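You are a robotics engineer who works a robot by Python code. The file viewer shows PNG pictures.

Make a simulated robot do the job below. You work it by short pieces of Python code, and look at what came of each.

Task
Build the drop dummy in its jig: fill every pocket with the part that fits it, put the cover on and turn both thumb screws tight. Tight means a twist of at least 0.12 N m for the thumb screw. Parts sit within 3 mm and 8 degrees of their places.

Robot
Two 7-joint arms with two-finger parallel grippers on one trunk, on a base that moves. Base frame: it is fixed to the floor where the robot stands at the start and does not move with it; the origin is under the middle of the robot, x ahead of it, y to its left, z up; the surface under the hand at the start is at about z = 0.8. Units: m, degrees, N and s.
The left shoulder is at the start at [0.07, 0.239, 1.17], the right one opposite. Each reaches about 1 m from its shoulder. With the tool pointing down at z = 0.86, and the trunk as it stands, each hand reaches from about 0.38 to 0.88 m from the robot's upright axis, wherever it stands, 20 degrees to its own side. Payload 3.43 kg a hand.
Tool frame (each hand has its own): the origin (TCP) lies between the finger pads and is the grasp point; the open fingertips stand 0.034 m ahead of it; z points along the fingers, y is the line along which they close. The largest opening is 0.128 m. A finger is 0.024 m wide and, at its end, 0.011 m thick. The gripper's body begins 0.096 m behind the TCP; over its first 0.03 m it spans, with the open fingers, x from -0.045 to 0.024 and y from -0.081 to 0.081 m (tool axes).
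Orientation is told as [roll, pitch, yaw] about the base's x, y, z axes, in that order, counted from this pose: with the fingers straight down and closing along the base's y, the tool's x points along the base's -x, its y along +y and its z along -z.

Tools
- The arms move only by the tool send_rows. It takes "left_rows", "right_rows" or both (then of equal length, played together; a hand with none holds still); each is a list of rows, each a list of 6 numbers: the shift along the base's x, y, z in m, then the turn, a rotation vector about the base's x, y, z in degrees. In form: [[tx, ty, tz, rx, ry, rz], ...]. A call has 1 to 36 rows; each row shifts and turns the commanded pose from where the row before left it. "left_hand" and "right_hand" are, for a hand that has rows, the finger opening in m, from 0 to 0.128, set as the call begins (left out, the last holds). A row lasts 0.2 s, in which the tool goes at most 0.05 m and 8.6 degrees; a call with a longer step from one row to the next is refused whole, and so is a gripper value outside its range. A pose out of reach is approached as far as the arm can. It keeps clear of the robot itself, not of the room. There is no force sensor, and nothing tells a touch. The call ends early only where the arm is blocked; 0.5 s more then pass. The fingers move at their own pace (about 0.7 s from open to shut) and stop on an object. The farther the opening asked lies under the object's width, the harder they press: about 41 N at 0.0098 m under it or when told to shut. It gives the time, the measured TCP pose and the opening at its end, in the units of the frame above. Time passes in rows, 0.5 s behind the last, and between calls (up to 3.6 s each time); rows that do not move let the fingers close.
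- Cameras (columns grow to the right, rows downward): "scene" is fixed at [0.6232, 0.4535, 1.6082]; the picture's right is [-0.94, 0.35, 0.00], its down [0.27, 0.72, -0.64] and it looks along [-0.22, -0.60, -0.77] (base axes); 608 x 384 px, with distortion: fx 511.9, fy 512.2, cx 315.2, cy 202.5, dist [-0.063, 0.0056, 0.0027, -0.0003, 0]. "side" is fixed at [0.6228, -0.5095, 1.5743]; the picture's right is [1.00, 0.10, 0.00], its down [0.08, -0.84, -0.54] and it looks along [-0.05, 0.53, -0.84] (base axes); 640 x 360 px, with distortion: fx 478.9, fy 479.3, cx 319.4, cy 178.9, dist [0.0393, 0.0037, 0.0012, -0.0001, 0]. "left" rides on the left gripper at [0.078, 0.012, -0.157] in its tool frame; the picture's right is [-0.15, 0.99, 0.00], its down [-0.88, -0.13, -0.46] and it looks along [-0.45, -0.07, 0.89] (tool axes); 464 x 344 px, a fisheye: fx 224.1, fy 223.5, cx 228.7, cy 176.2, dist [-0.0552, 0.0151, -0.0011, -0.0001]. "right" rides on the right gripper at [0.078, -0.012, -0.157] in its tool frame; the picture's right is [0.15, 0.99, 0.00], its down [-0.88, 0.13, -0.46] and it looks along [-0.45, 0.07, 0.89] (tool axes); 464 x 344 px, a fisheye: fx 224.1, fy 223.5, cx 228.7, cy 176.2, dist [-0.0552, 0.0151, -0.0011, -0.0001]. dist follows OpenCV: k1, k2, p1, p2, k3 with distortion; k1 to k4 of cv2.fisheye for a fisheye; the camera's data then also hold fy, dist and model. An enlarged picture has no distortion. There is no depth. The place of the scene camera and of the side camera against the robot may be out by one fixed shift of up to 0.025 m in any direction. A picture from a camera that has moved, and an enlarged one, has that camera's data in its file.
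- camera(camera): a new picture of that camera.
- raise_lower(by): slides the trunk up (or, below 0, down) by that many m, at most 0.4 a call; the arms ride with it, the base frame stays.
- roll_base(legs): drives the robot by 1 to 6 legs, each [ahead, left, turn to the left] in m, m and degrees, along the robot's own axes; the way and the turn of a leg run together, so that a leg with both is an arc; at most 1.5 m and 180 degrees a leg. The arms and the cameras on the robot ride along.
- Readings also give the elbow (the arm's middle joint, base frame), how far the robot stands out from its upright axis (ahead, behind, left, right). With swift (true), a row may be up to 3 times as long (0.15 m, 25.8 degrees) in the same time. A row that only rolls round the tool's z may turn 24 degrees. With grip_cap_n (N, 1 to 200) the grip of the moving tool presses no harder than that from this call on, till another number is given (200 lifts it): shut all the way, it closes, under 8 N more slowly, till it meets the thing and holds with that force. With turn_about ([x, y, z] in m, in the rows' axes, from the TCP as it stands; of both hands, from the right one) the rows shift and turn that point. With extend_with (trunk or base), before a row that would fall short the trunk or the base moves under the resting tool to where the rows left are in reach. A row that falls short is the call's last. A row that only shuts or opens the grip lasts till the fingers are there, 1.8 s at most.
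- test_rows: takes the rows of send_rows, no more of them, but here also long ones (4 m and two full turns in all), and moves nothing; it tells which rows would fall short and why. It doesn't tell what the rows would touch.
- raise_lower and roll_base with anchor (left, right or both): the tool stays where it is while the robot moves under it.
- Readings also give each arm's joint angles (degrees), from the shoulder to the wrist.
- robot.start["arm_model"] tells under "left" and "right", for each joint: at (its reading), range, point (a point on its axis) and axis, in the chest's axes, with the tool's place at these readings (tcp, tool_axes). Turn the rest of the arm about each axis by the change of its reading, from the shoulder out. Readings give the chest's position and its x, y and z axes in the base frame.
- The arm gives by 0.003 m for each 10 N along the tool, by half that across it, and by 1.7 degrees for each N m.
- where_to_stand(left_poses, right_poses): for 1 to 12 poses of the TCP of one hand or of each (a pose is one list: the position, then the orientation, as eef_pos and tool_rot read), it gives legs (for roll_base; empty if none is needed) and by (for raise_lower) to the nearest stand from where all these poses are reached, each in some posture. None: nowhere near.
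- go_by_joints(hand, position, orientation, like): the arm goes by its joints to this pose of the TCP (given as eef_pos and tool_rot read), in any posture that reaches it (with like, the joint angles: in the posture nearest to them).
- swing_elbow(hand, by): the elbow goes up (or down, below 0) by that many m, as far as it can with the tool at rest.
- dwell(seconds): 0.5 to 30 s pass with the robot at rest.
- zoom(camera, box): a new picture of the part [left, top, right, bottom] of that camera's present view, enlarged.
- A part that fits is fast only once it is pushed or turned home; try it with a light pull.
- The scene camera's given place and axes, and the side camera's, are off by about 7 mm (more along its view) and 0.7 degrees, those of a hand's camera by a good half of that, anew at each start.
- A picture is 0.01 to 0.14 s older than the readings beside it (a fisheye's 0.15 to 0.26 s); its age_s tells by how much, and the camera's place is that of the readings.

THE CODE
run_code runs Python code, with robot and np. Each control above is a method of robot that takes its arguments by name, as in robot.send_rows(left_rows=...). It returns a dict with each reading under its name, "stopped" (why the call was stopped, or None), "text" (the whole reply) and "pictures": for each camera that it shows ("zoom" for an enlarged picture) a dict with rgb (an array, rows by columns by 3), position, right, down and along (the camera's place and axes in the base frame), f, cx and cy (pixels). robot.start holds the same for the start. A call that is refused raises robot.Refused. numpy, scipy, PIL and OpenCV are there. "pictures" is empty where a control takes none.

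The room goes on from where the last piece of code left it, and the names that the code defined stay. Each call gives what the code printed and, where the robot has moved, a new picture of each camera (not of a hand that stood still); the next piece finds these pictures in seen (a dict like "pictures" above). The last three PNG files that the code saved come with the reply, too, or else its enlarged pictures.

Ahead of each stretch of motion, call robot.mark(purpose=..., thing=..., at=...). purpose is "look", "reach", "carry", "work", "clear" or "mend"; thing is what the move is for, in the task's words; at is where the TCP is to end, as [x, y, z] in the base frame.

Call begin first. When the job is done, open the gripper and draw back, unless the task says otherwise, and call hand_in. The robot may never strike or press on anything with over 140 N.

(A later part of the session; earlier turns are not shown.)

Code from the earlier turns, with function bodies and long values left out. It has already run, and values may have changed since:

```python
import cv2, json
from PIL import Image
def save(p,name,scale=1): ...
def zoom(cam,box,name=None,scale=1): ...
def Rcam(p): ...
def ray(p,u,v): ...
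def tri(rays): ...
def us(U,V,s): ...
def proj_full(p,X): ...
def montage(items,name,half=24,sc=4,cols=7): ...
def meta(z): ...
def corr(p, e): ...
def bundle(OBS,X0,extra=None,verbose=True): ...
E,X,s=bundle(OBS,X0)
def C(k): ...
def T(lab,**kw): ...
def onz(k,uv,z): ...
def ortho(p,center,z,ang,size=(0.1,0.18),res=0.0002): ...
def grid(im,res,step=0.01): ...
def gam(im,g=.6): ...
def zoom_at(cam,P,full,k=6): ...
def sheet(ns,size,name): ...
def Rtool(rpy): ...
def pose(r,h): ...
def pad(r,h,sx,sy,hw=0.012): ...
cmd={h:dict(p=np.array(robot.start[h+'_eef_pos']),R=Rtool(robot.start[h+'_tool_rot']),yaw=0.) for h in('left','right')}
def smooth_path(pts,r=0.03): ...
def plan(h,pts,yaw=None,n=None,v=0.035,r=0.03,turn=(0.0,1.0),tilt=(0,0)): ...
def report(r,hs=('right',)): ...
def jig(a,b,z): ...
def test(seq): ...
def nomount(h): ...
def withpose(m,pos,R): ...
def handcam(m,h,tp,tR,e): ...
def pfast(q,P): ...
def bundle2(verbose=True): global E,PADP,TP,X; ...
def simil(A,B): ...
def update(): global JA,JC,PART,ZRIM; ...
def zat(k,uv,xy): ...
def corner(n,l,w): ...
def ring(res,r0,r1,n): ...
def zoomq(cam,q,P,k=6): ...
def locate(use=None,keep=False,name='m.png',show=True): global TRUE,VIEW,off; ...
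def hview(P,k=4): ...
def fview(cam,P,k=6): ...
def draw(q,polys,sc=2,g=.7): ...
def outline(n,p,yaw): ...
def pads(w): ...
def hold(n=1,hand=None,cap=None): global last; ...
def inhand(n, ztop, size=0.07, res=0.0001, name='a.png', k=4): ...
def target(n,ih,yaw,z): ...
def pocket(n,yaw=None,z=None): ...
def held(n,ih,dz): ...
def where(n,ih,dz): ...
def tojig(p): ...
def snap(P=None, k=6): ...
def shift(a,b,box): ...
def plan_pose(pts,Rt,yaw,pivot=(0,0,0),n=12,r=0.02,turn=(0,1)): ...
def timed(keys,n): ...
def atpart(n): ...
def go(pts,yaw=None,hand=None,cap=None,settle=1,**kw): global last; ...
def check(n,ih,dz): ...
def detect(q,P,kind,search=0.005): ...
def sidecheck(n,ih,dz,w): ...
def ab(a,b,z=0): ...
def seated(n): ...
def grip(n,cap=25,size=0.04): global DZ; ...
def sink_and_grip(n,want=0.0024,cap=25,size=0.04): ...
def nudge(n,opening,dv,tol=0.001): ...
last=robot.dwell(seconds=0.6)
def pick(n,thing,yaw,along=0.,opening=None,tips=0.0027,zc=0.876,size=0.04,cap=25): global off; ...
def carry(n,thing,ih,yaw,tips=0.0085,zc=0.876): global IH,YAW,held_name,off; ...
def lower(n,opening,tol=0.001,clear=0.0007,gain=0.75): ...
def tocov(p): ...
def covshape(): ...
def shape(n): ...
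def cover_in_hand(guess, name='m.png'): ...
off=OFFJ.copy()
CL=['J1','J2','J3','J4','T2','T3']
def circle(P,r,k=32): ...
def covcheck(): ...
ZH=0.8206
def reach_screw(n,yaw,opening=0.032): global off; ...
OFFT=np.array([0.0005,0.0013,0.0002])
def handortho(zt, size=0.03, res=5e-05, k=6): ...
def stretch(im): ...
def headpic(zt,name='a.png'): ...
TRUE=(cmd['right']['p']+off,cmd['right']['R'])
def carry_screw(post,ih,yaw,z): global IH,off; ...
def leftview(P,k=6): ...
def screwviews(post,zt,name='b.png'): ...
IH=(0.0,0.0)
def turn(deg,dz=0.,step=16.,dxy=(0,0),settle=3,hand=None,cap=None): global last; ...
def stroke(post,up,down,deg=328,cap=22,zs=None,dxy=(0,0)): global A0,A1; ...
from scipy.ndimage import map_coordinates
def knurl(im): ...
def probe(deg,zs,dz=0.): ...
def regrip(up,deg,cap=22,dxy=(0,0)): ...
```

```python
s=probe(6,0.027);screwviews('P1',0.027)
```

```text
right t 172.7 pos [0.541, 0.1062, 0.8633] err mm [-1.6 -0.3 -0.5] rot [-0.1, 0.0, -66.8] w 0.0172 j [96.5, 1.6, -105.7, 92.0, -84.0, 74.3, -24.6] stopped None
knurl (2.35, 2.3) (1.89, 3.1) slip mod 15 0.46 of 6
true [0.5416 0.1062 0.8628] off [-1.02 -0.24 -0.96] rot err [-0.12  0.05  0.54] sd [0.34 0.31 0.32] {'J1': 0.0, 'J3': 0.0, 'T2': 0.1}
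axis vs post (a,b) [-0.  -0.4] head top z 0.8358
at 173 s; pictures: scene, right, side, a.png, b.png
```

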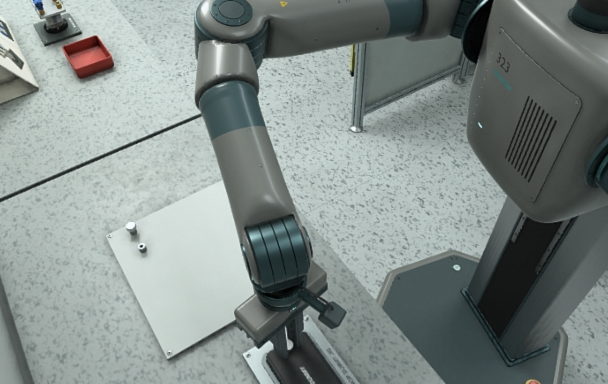

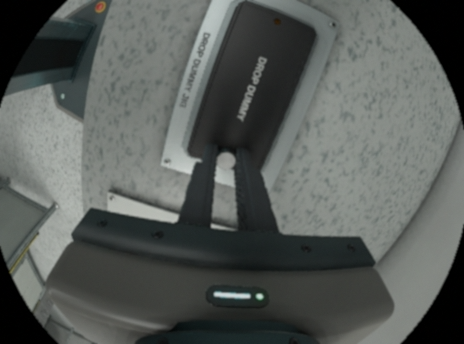

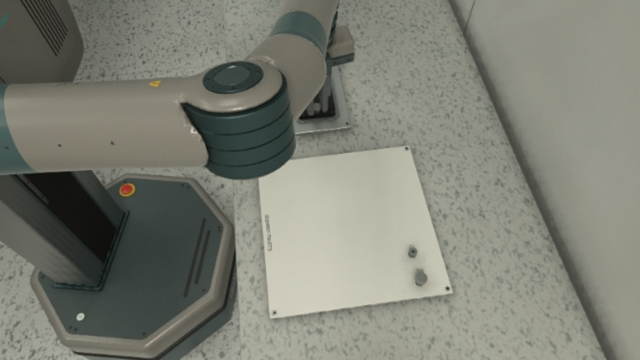

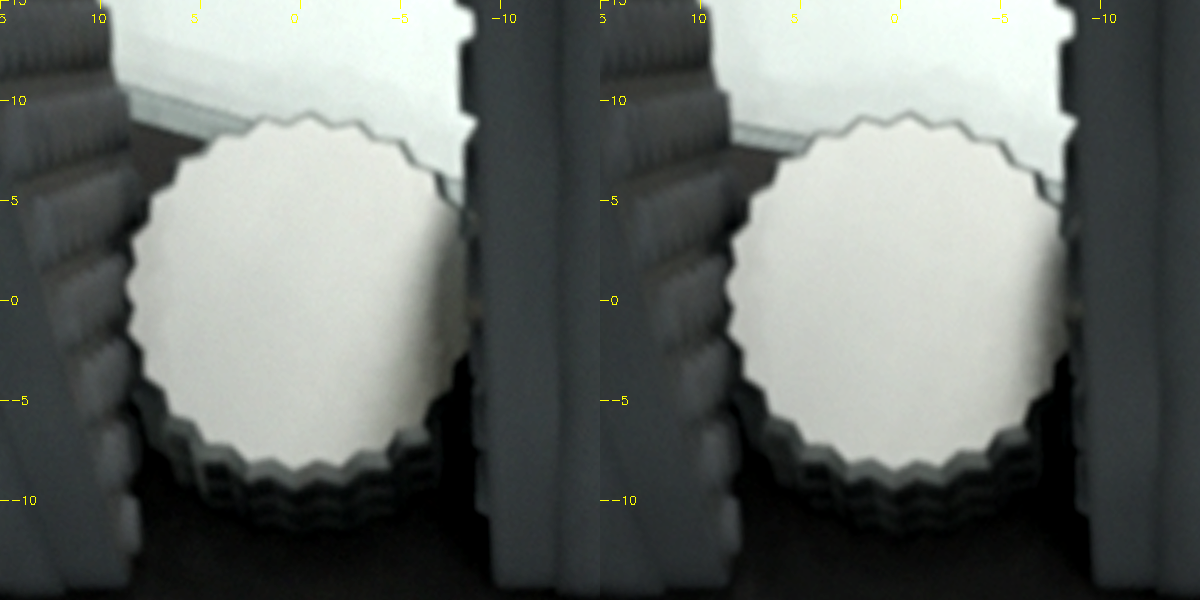

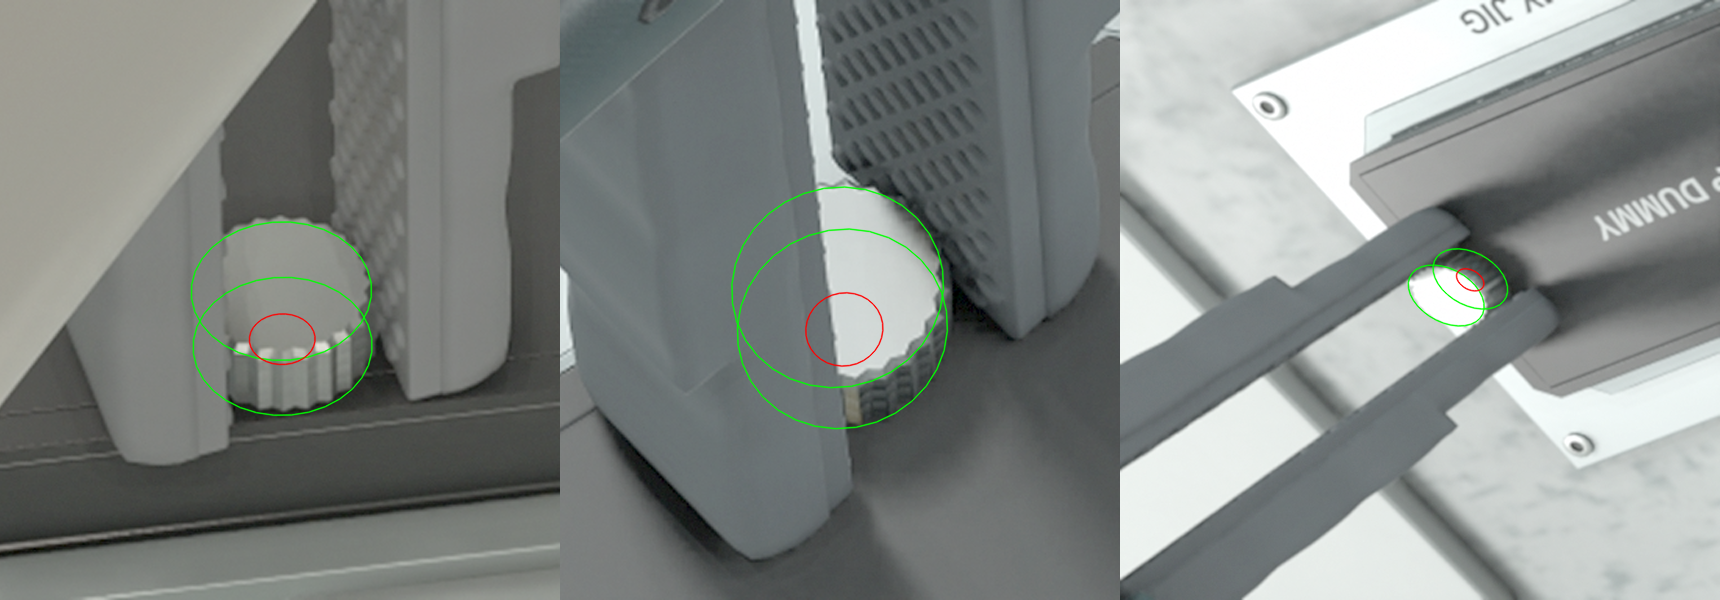

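```python
for i in range(2):
    s0=probe(90,0.027,dz=-0.0001);s=probe(6,0.027)
    if s>3: break
screwviews('P1',0.027)
```

```text
right t 174.8 pos [0.541, 0.1063, 0.8632] err mm [-1.6 -0.2 -0.5] rot [-0.1, -0.4, -156.4] w 0.0172 j [98.1, 0.8, -108.8, 91.6, -81.8, 71.2, 64.5] stopped None
knurl (1.83, 3.1) (0.88, 3.8) slip mod 15 0.95 of 90
true [0.5415 0.1063 0.863 ] off [-1.11 -0.14 -0.68] rot err [-0.21  0.35  0.69] sd [0.18 0.26 0.34] {'J2': 0.3, 'J3': 0.4, 'J4': 0.3, 'T3': 0.2}
right t 175.9 pos [0.5412, 0.1063, 0.8632] err mm [-1.4 -0.2 -0.5] rot [-0.1, -0.4, -162.4] w 0.0175 j [98.3, 0.7, -109.0, 91.5, -81.6, 71.1, 70.4] stopped None
knurl (0.91, 3.8) (-0.57, 3.6) slip mod 15 1.48 of 6
true [0.5416 0.1063 0.8629] off [-0.98 -0.15 -0.81] rot err [-0.25  0.33  0.69] sd [0.19 0.28 0.4 ] {'J2': 0.3, 'J3': 0.4, 'J4': 0.4, 'T3': 0.7}
right t 178.0 pos [0.5415, 0.1063, 0.8633] err mm [-1.1 -0.2 -0.3] rot [0.2, -0.1, 107.1] w 0.0172 j [102.9, -1.0, -115.2, 91.8, -76.5, 64.6, 159.7] stopped None
knurl (-0.6, 3.5) (5.24, 3.9) slip mod 15 9.16 of 90
true [0.5418 0.1064 0.8627] off [-0.85 -0.05 -0.92] rot err [0.07 0.12 0.36] sd [0.19 0.26 0.37] {'J1': 0.2, 'J4': 0.2, 'T2': 0.1, 'T3': 0.1}
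right t 179.1 pos [0.5409, 0.1064, 0.8633] err mm [-1.7 -0.1 -0.3] rot [0.4, -0.1, 101.4] w 0.0172 j [103.2, -1.2, -115.6, 91.7, -76.0, 64.3, 165.3] stopped None
knurl (5.21, 3.9) (0.24, 3.9) slip mod 15 4.97 of 6
true [0.5413 0.1064 0.8629] off [-1.31 -0.12 -0.65] rot err [0.   0.26 0.53] sd [0.19 0.27 0.36] {'J1': 0.1, 'J4': 0.1, 'T2': 0.0, 'T3': 0.2}
axis vs post (a,b) [-0.4 -0.1] head top z 0.8359
at 179 s; pictures: scene, right, side, a.png, b.png
```

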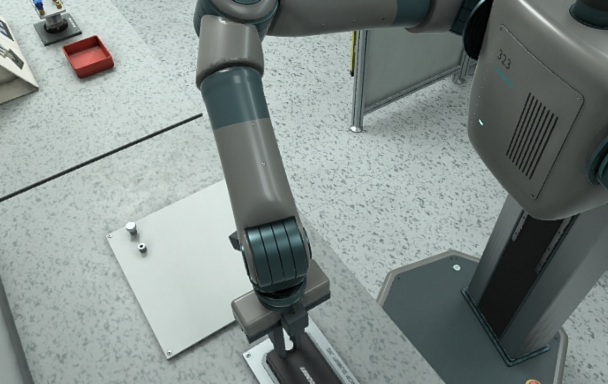

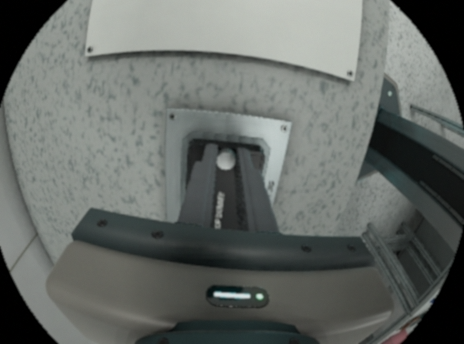

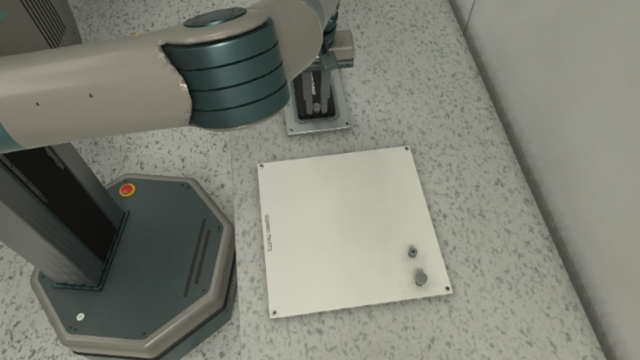

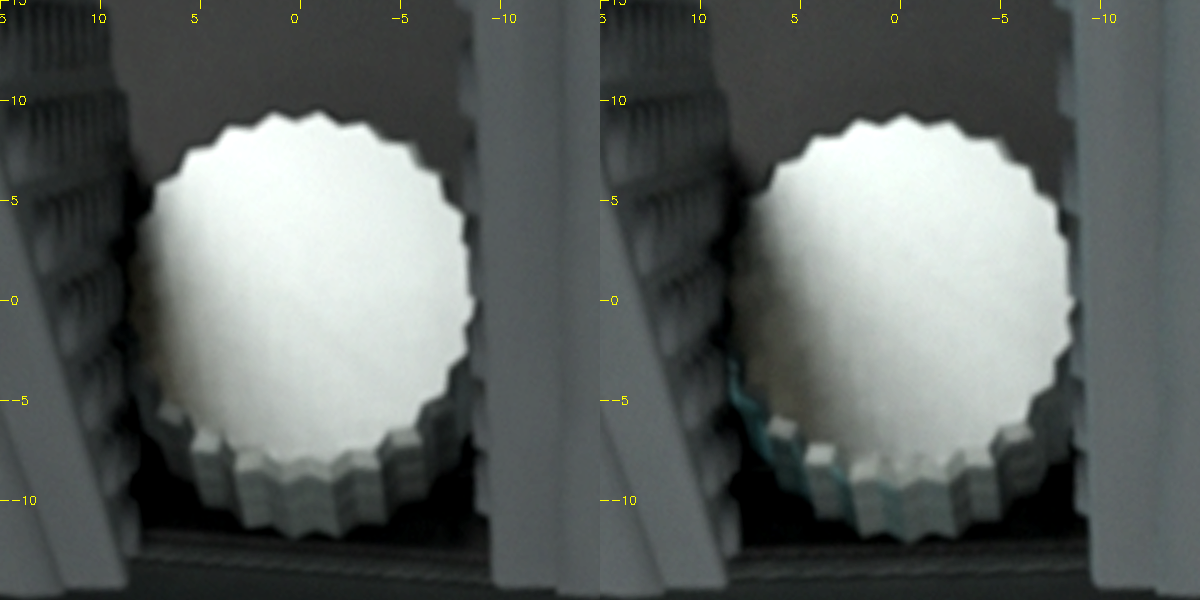

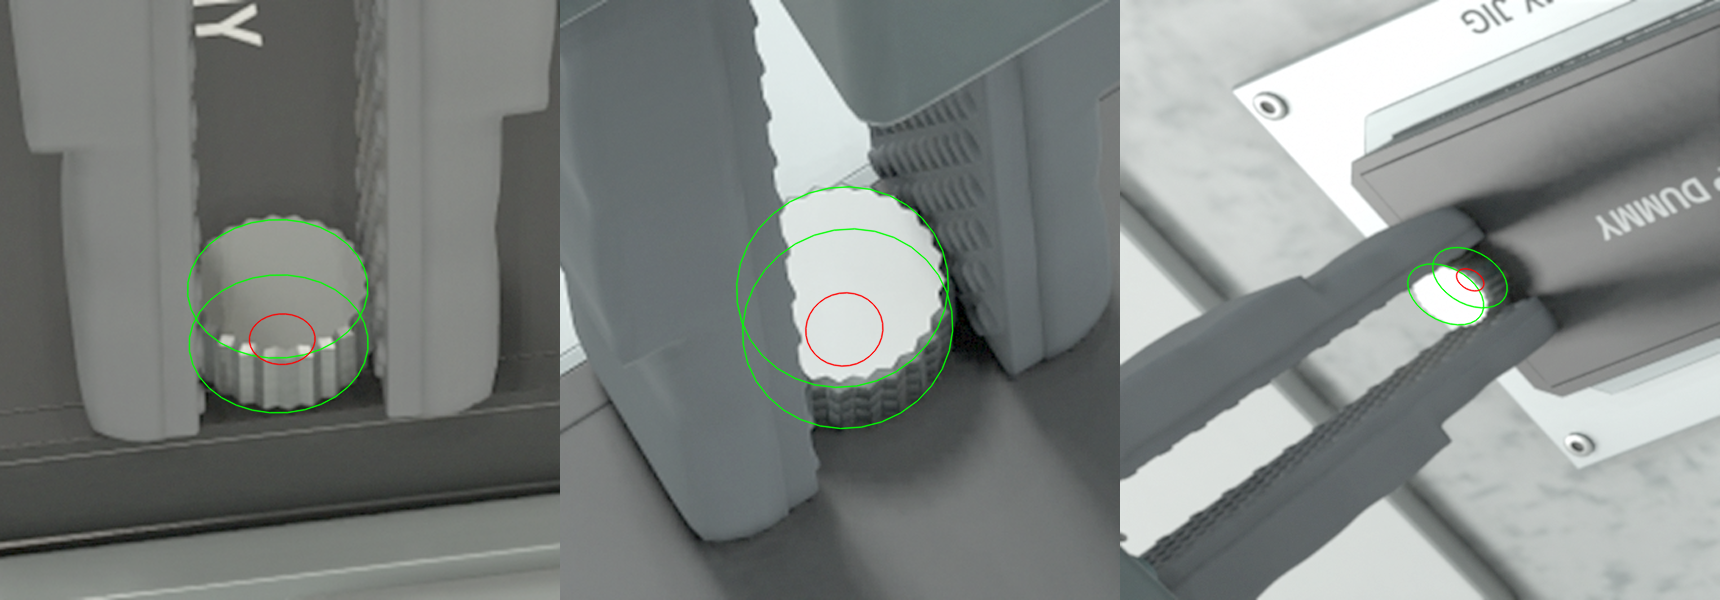

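```python
go([cmd['right']['p']+[0.0002,0,0.0006]],n=1,settle=1,hand=0.028)
locate(CL,show=False)
turn(200,step=23.9,settle=2);locate(CL,show=False)
hold(1,hand=0.0,cap=33)
s0=probe(30,0.0275);s=probe(6,0.0275)
screwviews('P1',0.0275)
```

```text
right t 179.9 pos [0.5412, 0.1081, 0.8622] err mm [-1.6  1.6 -2. ] rot [0.4, 0.0, 101.4] w 0.0286 j [103.2, -1.4, -115.5, 91.3, -75.9, 64.4, 165.1] stopped None
true [0.5423 0.1074 0.863 ] off [-0.46  0.9  -1.19] rot err [-0.02  0.29  0.42] sd [0.19 0.27 0.37] {'J1': 0.2, 'J4': 0.1, 'T2': 0.2, 'T3': 0.2}
right t 182.5 pos [0.5417, 0.1079, 0.8637] err mm [-1.1  1.4 -0.5] rot [-0.1, -0.2, -58.9] w 0.0286 j [96.3, 1.6, -105.4, 92.1, -84.4, 74.7, -32.1] stopped None
true [0.5419 0.1064 0.8638] off [-0.87 -0.12 -0.38] rot err [-0.13  0.08 -0.47] sd [0.35 0.3  0.34] {'J1': 0.0, 'J3': 0.0, 'T2': 0.1}
right t 183.2 pos [0.5422, 0.1061, 0.8638] err mm [-0.6 -0.4 -0.4] rot [-0.2, -0.3, -58.9] w 0.0173 j [96.2, 1.5, -105.4, 91.9, -84.3, 74.8, -32.3] stopped None
right t 184.5 pos [0.5418, 0.1064, 0.8638] err mm [-1.  -0.1 -0.4] rot [-0.2, -0.1, -88.4] w 0.0172 j [96.7, 1.4, -106.0, 91.8, -83.7, 74.1, -3.0] stopped None
knurl (4.93, 3.6) (-2.74, 3.9) slip mod 15 7.67 of 30
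true [0.5412 0.1067 0.8643] off [-1.57  0.22  0.06] rot err [-0.17  0.02  0.68] sd [0.21 0.36 0.37] {'J1': 0.1, 'J4': 0.2, 'T3': 0.1}
right t 185.6 pos [0.5422, 0.1066, 0.8637] err mm [-0.6  0.1 -0.5] rot [-0.2, -0.4, -94.6] w 0.0173 j [96.8, 1.3, -106.1, 91.5, -83.4, 74.1, 3.0] stopped None
knurl (-2.75, 3.9) (-6.74, 3.7) slip mod 15 3.99 of 6
true [0.5419 0.1068 0.8642] off [-0.94  0.35 -0.02] rot err [-0.23  0.08  0.54] sd [0.14 0.23 0.14] {'J1': 0.2, 'J2': 0.0, 'J4': 0.2, 'T3': 0.1}
axis vs post (a,b) [0.4 0. ] head top z 0.8367
at 186 s; pictures: scene, right, side, a.png, b.png
```

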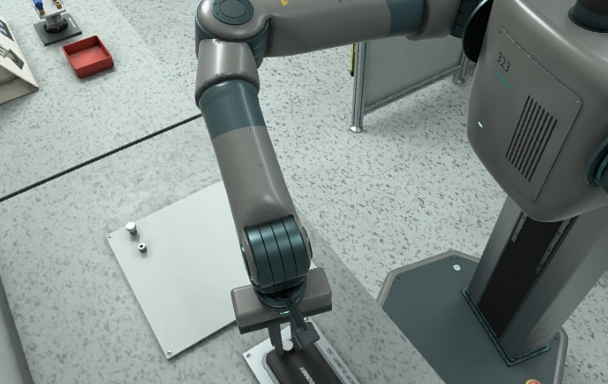

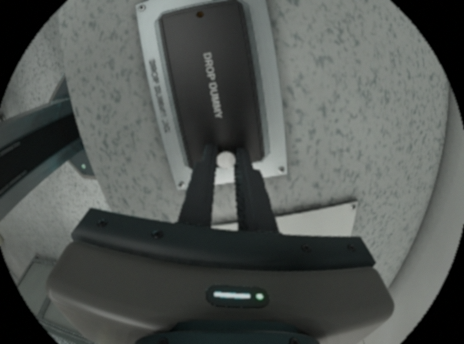

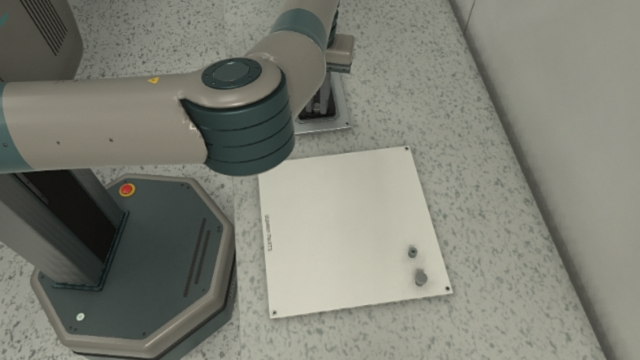

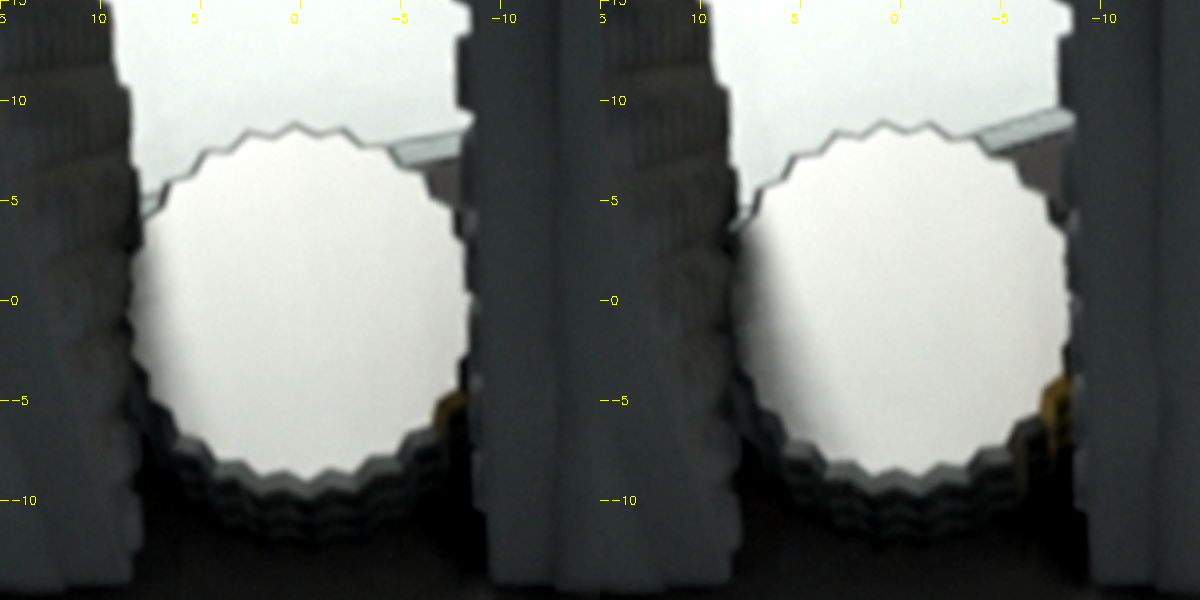

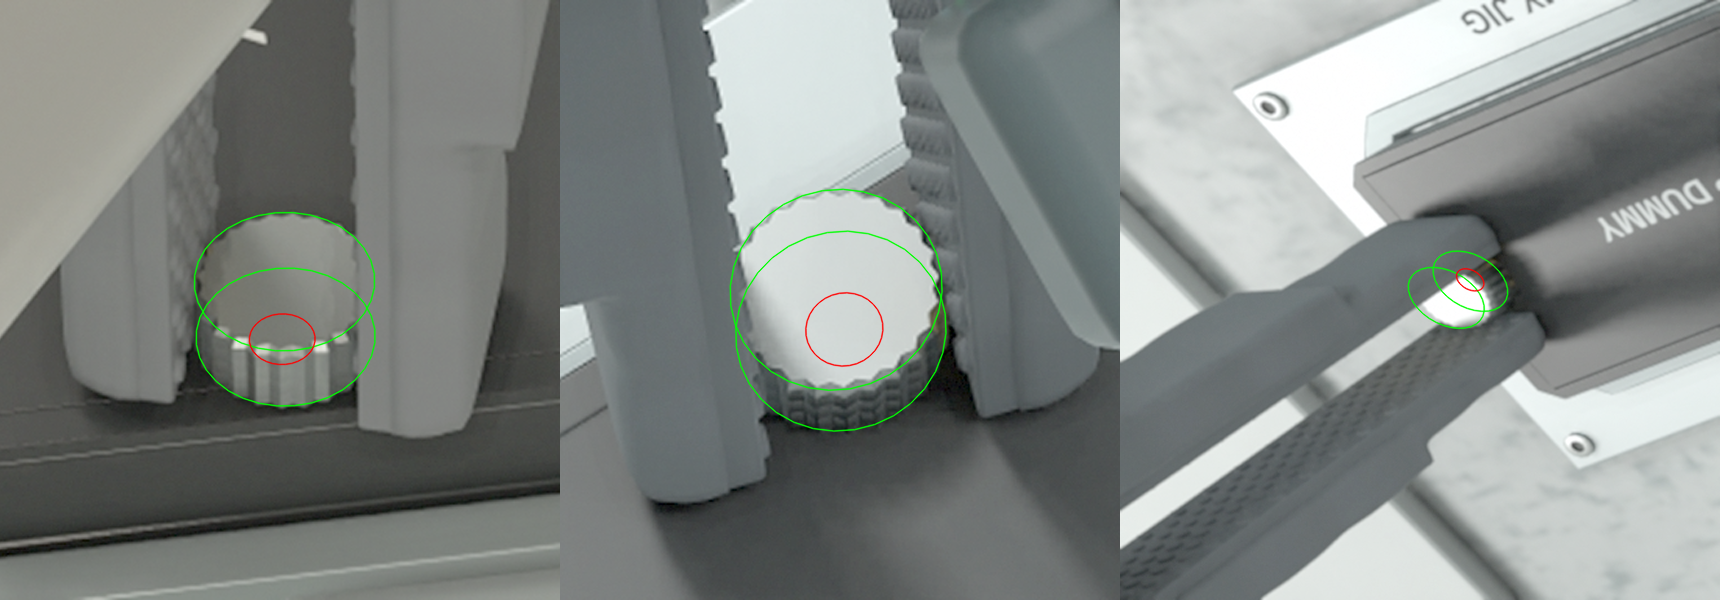

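```python
s0=probe(37,0.0275);s=probe(6,0.0275)
```

```text
right t 186.9 pos [0.542, 0.1075, 0.8638] err mm [-0.8  1.  -0.4] rot [-0.2, 0.0, -131.6] w 0.0176 j [97.9, 1.1, -107.7, 91.7, -82.3, 72.1, 39.8] stopped None
knurl (-6.74, 3.7) (6.25, 3.4) slip mod 15 2.01 of 37
true [0.5425 0.1074 0.8644] off [-0.32  0.93  0.18] rot err [-0.16  0.19  0.5 ] sd [0.17 0.3  0.33] {'J2': 0.3, 'J3': 0.3, 'J4': 0.3, 'T3': 0.3}
right t 188.0 pos [0.5415, 0.1067, 0.8655] err mm [-1.3  0.2  1.3] rot [-0.2, 0.0, -137.7] w 0.0176 j [98.0, 1.2, -107.9, 91.9, -82.2, 71.8, 46.0] stopped None
knurl (6.23, 3.8) (1.24, 3.3) slip mod 15 4.99 of 6
true [0.5421 0.1064 0.8641] off [-0.73 -0.07 -0.06] rot err [0.05 0.17 0.26] sd [0.14 0.18 0.15] {'J1': 0.3, 'J2': 0.5, 'J3': 0.3, 'J4': 0.4, 'T3': 0.5}
at 188 s; pictures: scene, right, side, a.png
```

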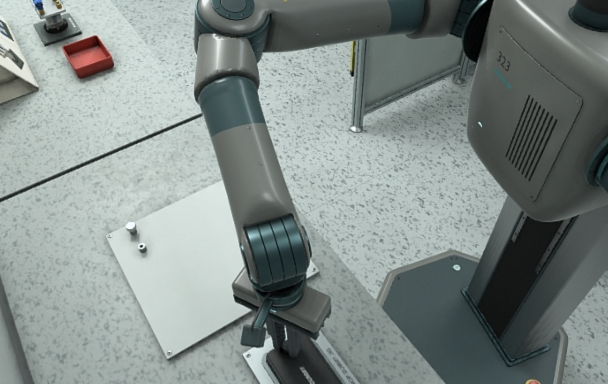

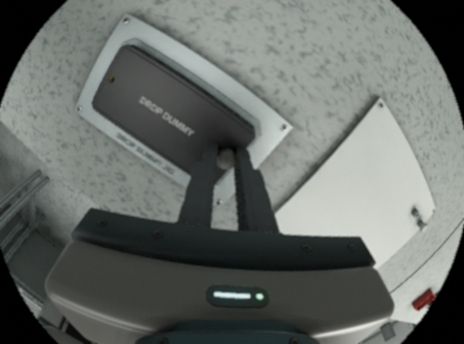

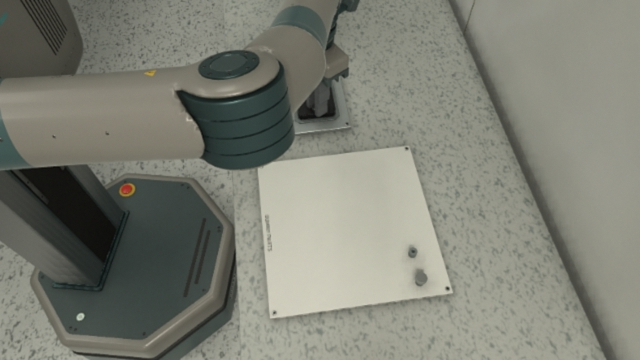

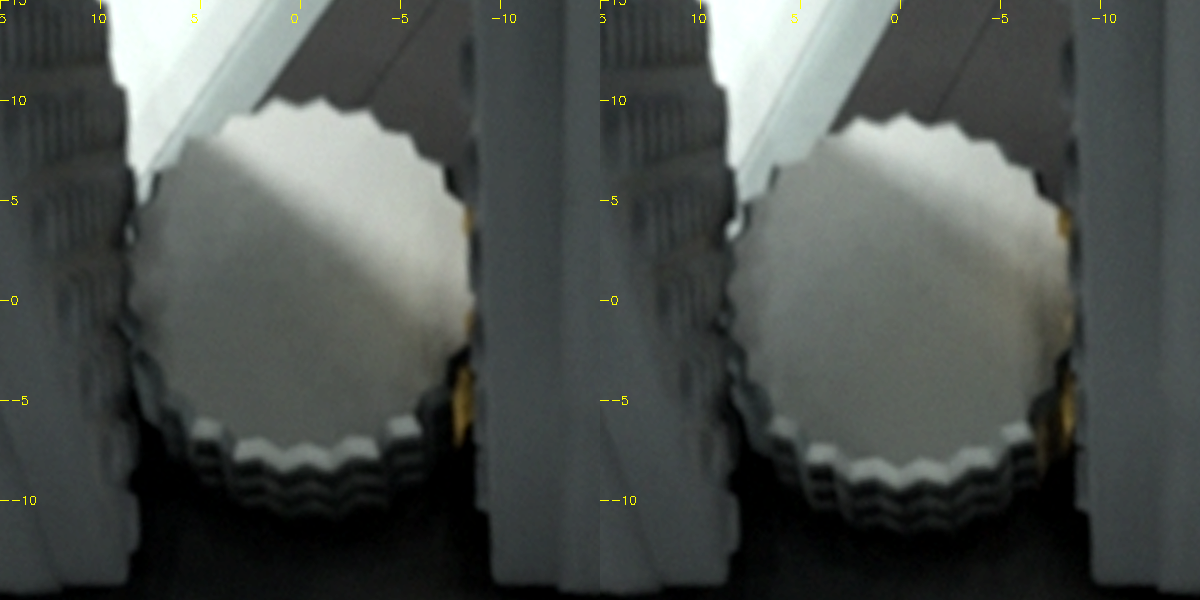

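```python
B0=handortho(0.0275);turn(-36,step=18,hand=0.0,cap=41);B1=handortho(0.0275);print(knurl(B0),knurl(B1));locate(CL,show=False)
Image.fromarray(np.hstack([grid(stretch(B),0.00005,0.005) for B in(B0,B1)])).save('a.png');screwviews('P1',0.0275)
```

```text
right t 189.3 pos [0.5412, 0.106, 0.8648] err mm [-1.6 -0.5  0.6] rot [-0.2, -0.3, -173.7] w 0.0176 j [99.8, 0.5, -110.2, 91.8, -80.1, 69.7, 81.5] stopped None
(1.25, 3.3) (-1.66, 3.9)
true [0.5418 0.1065 0.8637] off [-0.96  0.03 -0.46] rot err [-0.22  0.25  0.29] sd [0.39 0.49 0.37] {'J2': 0.2, 'J3': 0.2, 'T3': 0.1}
axis vs post (a,b) [ 0.1 -0.2] head top z 0.8362
at 189 s; pictures: scene, right, side, a.png, b.png
```

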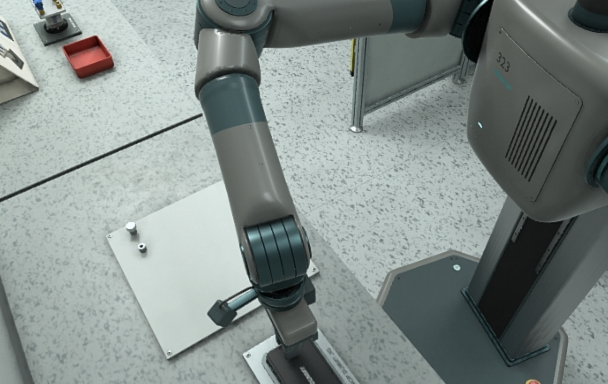

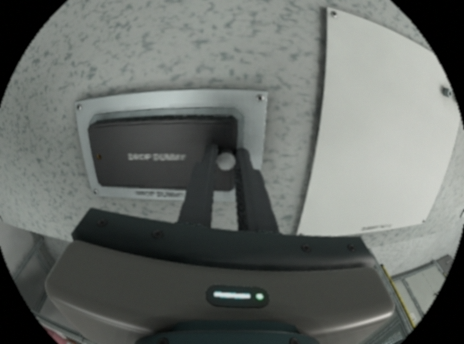

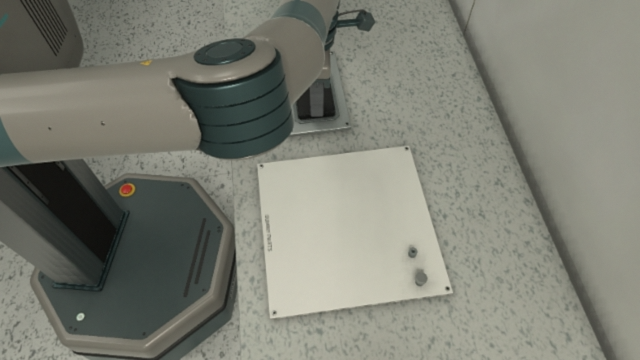

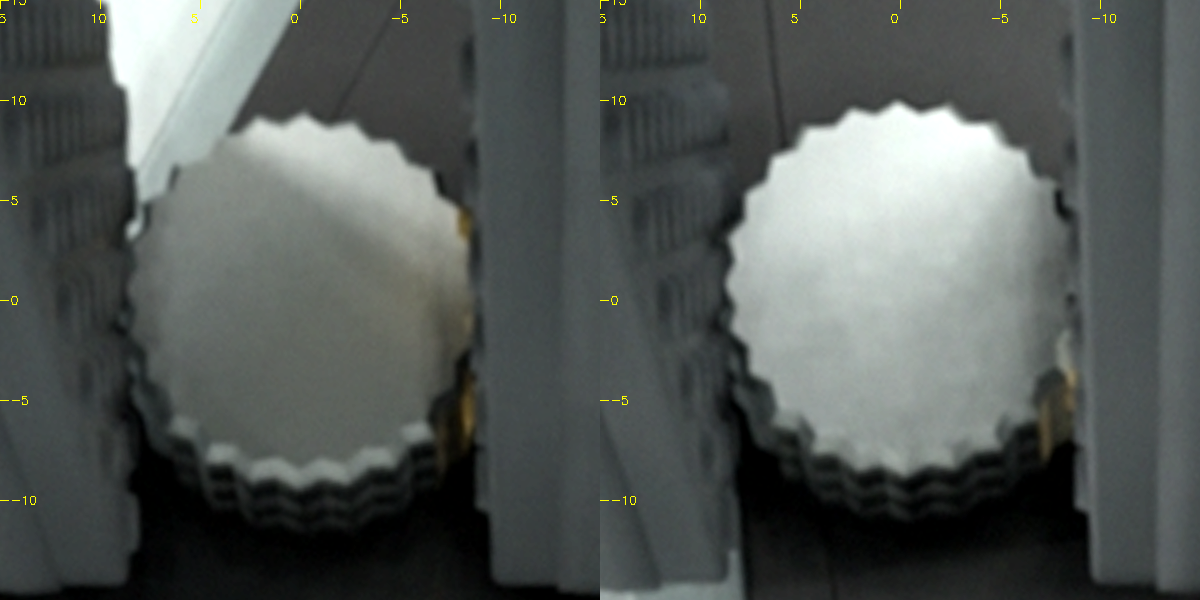

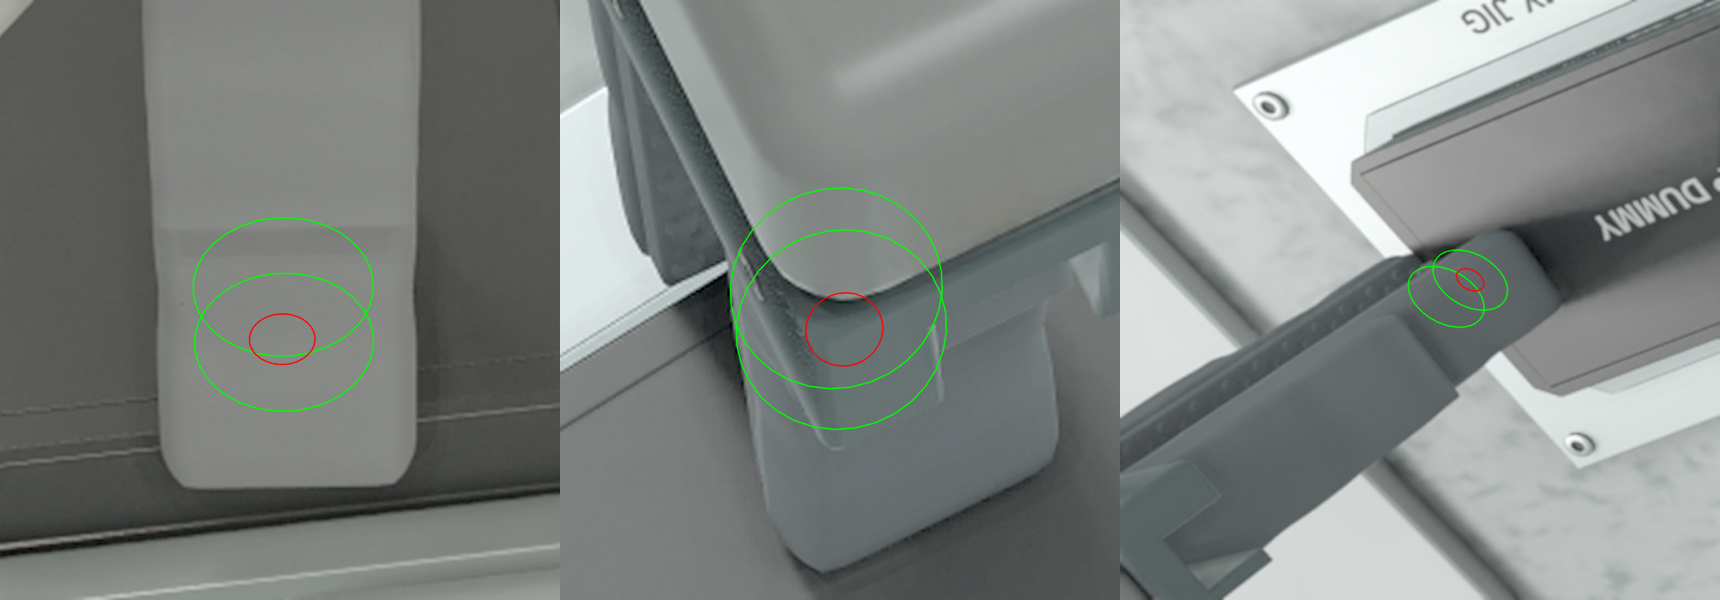

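```python
c=cmd['right']['p']
robot.mark(purpose='clear',thing='thumb screw',at=(c+[0,0,0.02]).tolist())
hold(1,hand=0.032)
def reach_screw(n,yaw):
    global off
    P=PART[n][0];g=np.r_[P[:2],ZH+0.0006+PADP[2]];c=cmd['right']['p'];h=g-OFFT;off=OFFT.copy()
    robot.mark(purpose='reach',thing='thumb screw',at=g.tolist())
    go([[c[0],c[1],0.889],[h[0],h[1],0.889],h],yaw,r=0.012,v=0.036,turn=(0.02,.93),settle=3)
    locate(['J1','J4','T1','T2','T3','T4']);d=P-TRUE[0];t=np.radians(yaw)
    print('head in hand axes: along %.2f across %.2f; tips over head bottom %.2f'%((d[0]*np.cos(t)+d[1]*np.sin(t))*1e3,(-d[0]*np.sin(t)+d[1]*np.cos(t))*1e3,(TRUE[0][2]-PADP[2]-ZH)*1e3))
    pl=[(outline(n,P,0),(255,0,0)),(outline(n,np.r_[P[:2],ZH],0),(255,255,0))]+pads(last['right_width'])
    Image.fromarray(np.hstack([draw(hview(P,6),pl,1.5),draw(fview('scene',P,9),pl,696/384)[:696,200:900]])).save('a.png')
    H=np.r_[X['P1'][:2],0.8361];pl=[(circle(H,.009),(0,255,0)),(circle(H-[0,0,.008],.009),(0,255,0)),(circle(np.r_[X['P2'][:2],.828],.0033),(255,0,0))]
    Image.fromarray(np.hstack([draw(fview('side',jig(0,0,.825),5),pl,2,.6)[:720,300:1000],draw(fview('scene',H,10),pl,720/384,.7)[:720,220:920]])).save('b.png')
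OFFT=np.array([0.0001,0.0017,-0.0003])
reach_screw('sB',-55)
```

```text
right t 190.0 pos [0.5405, 0.1071, 0.8625] err mm [-2.3  0.6 -1.7] rot [0.0, -0.3, -173.7] w 0.0323 j [99.8, 0.4, -110.2, 91.7, -80.1, 69.8, 81.6] stopped None
right t 195.3 pos [0.7423, -0.232, 0.8554] err mm [-2.   0.  -0.3] rot [-0.2, -0.1, -54.7] w 0.0323 j [91.9, 28.2, -104.1, 68.2, -83.6, 78.4, -86.2] stopped None
true [ 0.7439 -0.231   0.8562] off [-0.39  1.04  0.52] rot err [-0.06  0.15  0.08] sd [1.51 1.5  1.68] {'T1': 0.1}
head in hand axes: along -0.26 across 0.78; tips over head bottom 1.42
Traceback (most recent call last):
  File "code83", line 17, in <module>
    reach_screw('sB',-55)
    ~~~~~~~~~~~^^^^^^^^^^
  File "code83", line 15, in reach_screw
    Image.fromarray(np.hstack([draw(fview('side',jig(0,0,.825),5),pl,2,.6)[:720,300:1000],draw(fview('scene',H,10),pl,720/384,.7)[:720,220:920]])).save('b.png')
                    ~~~~~~~~~^^^^^^^^^^^^^^^^^^^^^^^^^^^^^^^^^^^^^^^^^^^^^^^^^^^^^^^^^^^^^^^^^^^^^^^^^^^^^^^^^^^^^^^^^^^^^^^^^^^^^^^^^^^^^^^^^^^^
ValueError: all the input array dimensions except for the concatenation axis must match exactly, but along dimension 0, the array at index 0 has size 716 and the array at index 1 has size 720
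at 195 s; pictures: scene, right, side, m.png, a.png
```

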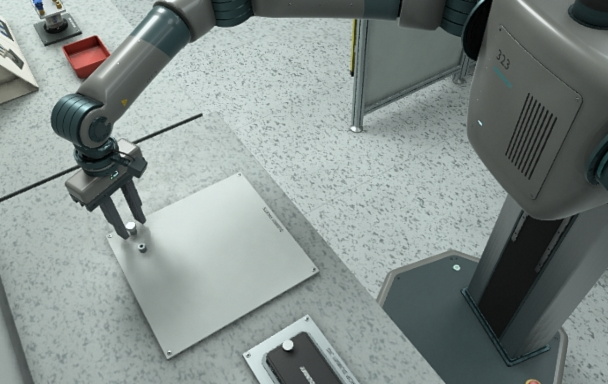

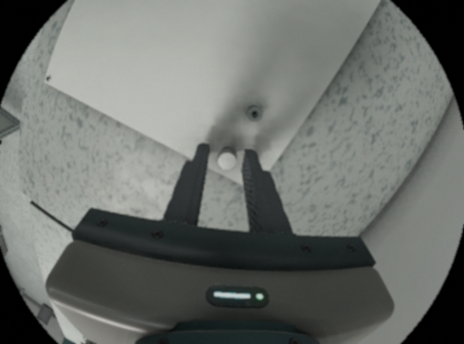

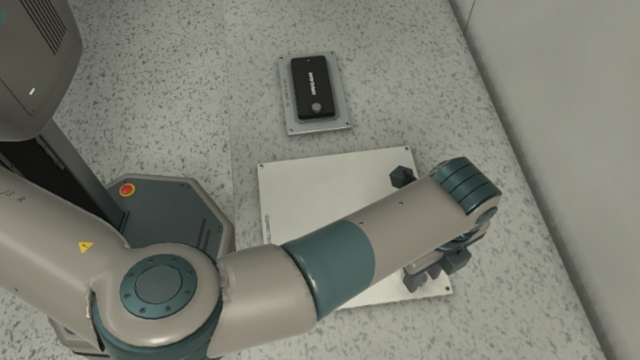

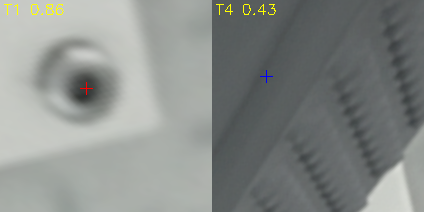

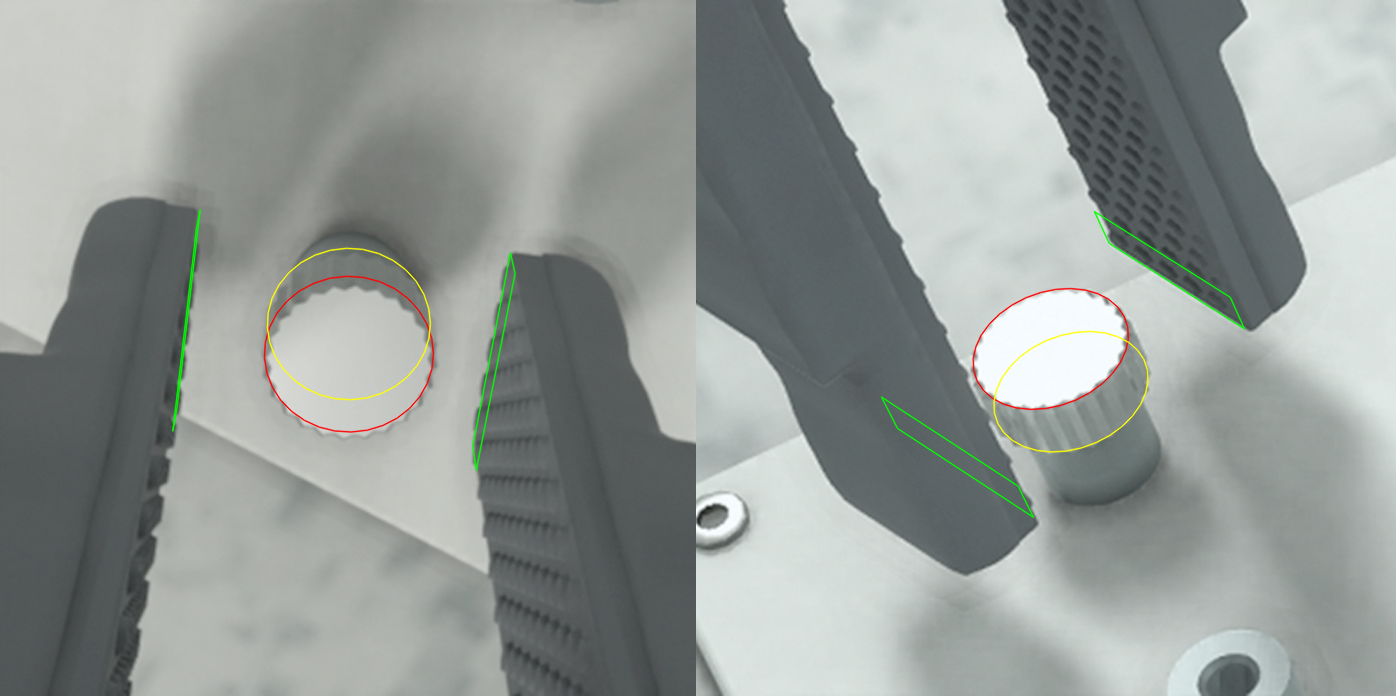

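```python
H=np.r_[X['P1'][:2],0.8361];pl=[(circle(H,.009),(0,255,0)),(circle(H-[0,0,.008],.009),(0,255,0)),(circle(np.r_[X['P2'][:2],.828],.0033),(255,0,0))]
Image.fromarray(np.hstack([draw(fview('side',jig(0,0,.825),5),pl,2,.6)[:710,300:1000],draw(fview('scene',H,10),pl,720/384,.7)[:710,220:920]])).save('b.png')
hold(1,hand=0.0,cap=25)
headpic(0.0262);
```

```text
right t 196.4 pos [0.7421, -0.2315, 0.8555] err mm [-2.2  0.5 -0.2] rot [-0.1, 0.0, -54.7] w 0.017 j [91.8, 28.4, -104.1, 68.4, -83.6, 78.3, -86.1] stopped None
at 196 s; pictures: scene, right, side, b.png, a.png
```

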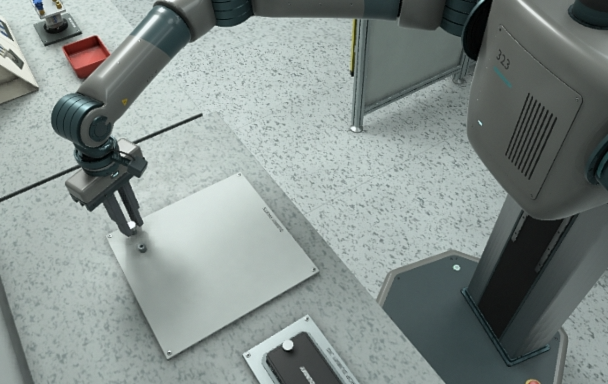

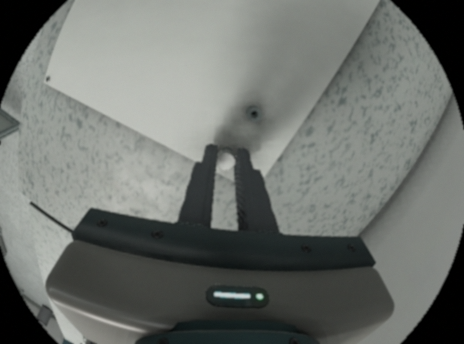

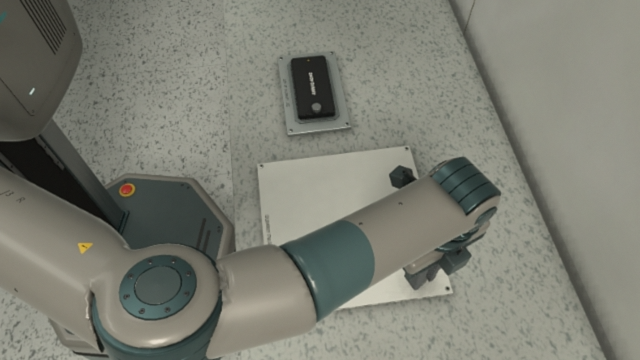

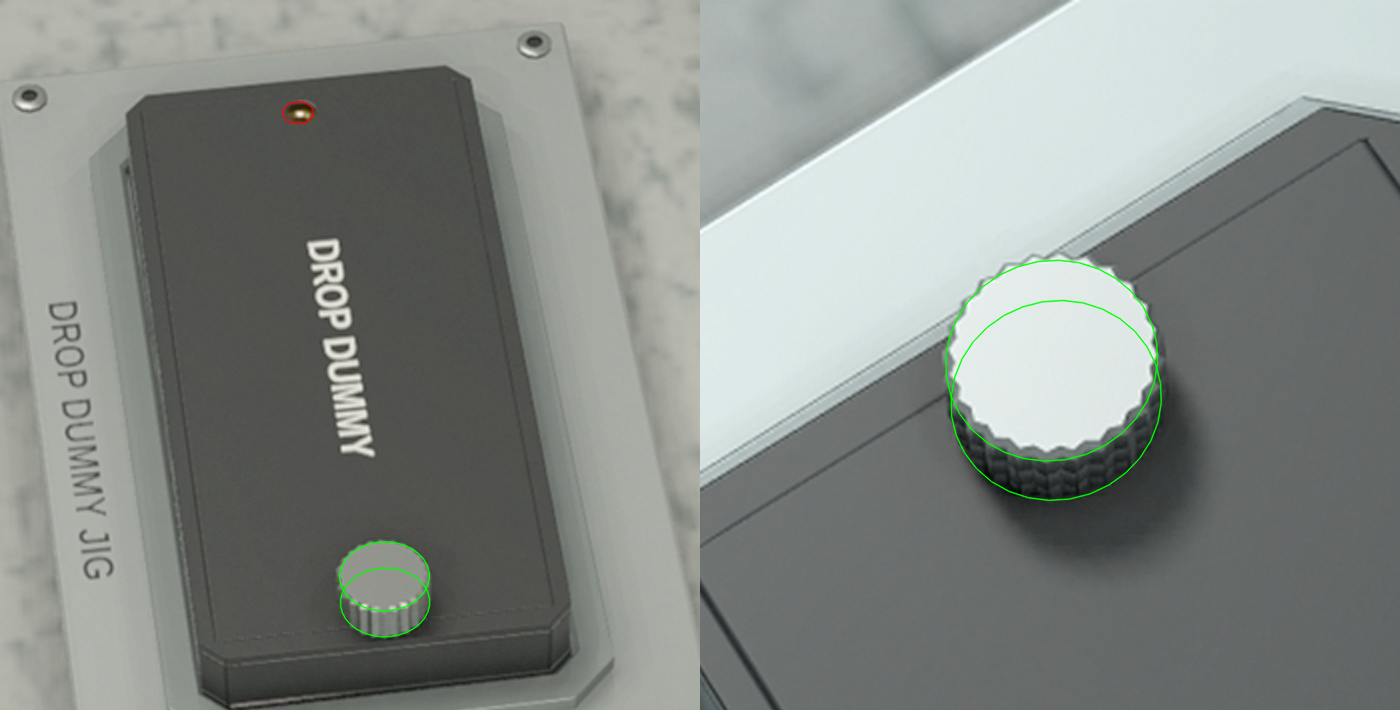

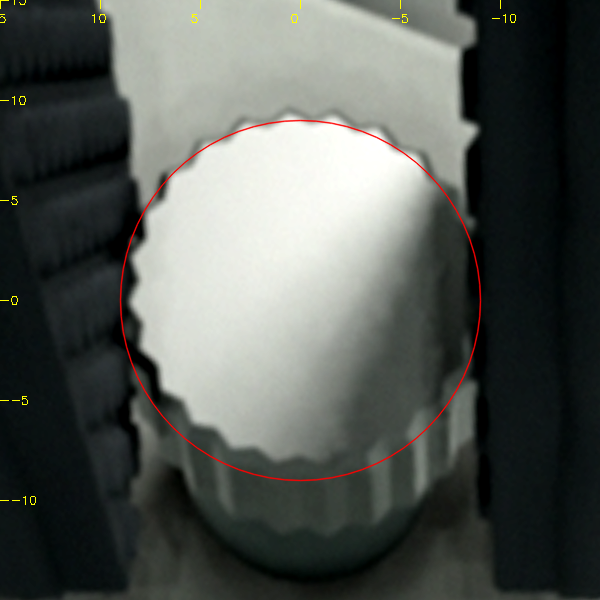

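```python
def screwviews(post,zt,name='b.png'):
    p,R=TRUE;ctr=lambda z:p+R@np.array([-IH[0]*1e-3,IH[1]*1e-3,z])
    pl=[(circle(ctr(zt),.009),(0,255,0)),(circle(ctr(zt+.008),.009),(0,255,0)),(circle(ctr(zt+.0185),.002),(0,255,255)),(circle(np.r_[X[post][:2],.828],.0033),(255,0,0))]
    P=np.r_[X[post][:2],0.834];print('axis vs post (a,b)',tojig(ctr(zt+.015))-tojig(X[post]),'head top z',ctr(zt)[2].round(4))
    q=fview('side',P,12);im=draw(q,pl,600/q['rgb'].shape[0],.55);u=int(pfast(q,P)[0]*600/q['rgb'].shape[0]);u=int(np.clip(u-280,0,im.shape[1]-560))
    Image.fromarray(np.hstack([im[:600,u:u+560],draw(leftview(P,12),pl,600/464,.55)[:600]])).save(name)
OFFJ=np.array([-0.0007,0.0004,-0.0004]);ZS=0.0262
carry_screw('P2',(0.7,-0.1),78,0.879)
screwviews('P2',ZS);headpic(ZS);
```

```text
right t 197.8 pos [0.7423, -0.2306, 0.8709] err mm [-2.   1.4 -0.8] rot [-0.3, 0.0, -54.7] w 0.0174 j [93.1, 28.4, -104.1, 68.5, -82.9, 79.4, -86.2] stopped None
right t 204.3 pos [0.5076, 0.2418, 0.8789] err mm [-2.1  0.5 -0.5] rot [0.3, -0.1, 78.2] w 0.0174 j [92.4, -15.2, -98.9, 75.8, -85.4, 81.0, -167.6] stopped None
true [0.5083 0.241  0.8784] off [-1.35 -0.3  -0.97] rot err [0.06 0.16 0.09] sd [0.27 0.51 0.42] {'J2': 0.0, 'J4': 0.1, 'T3': 0.1}
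axis vs post (a,b) [-0.9 -0.5] head top z 0.8522
at 204 s; pictures: scene, right, side, m.png, b.png, a.png
```

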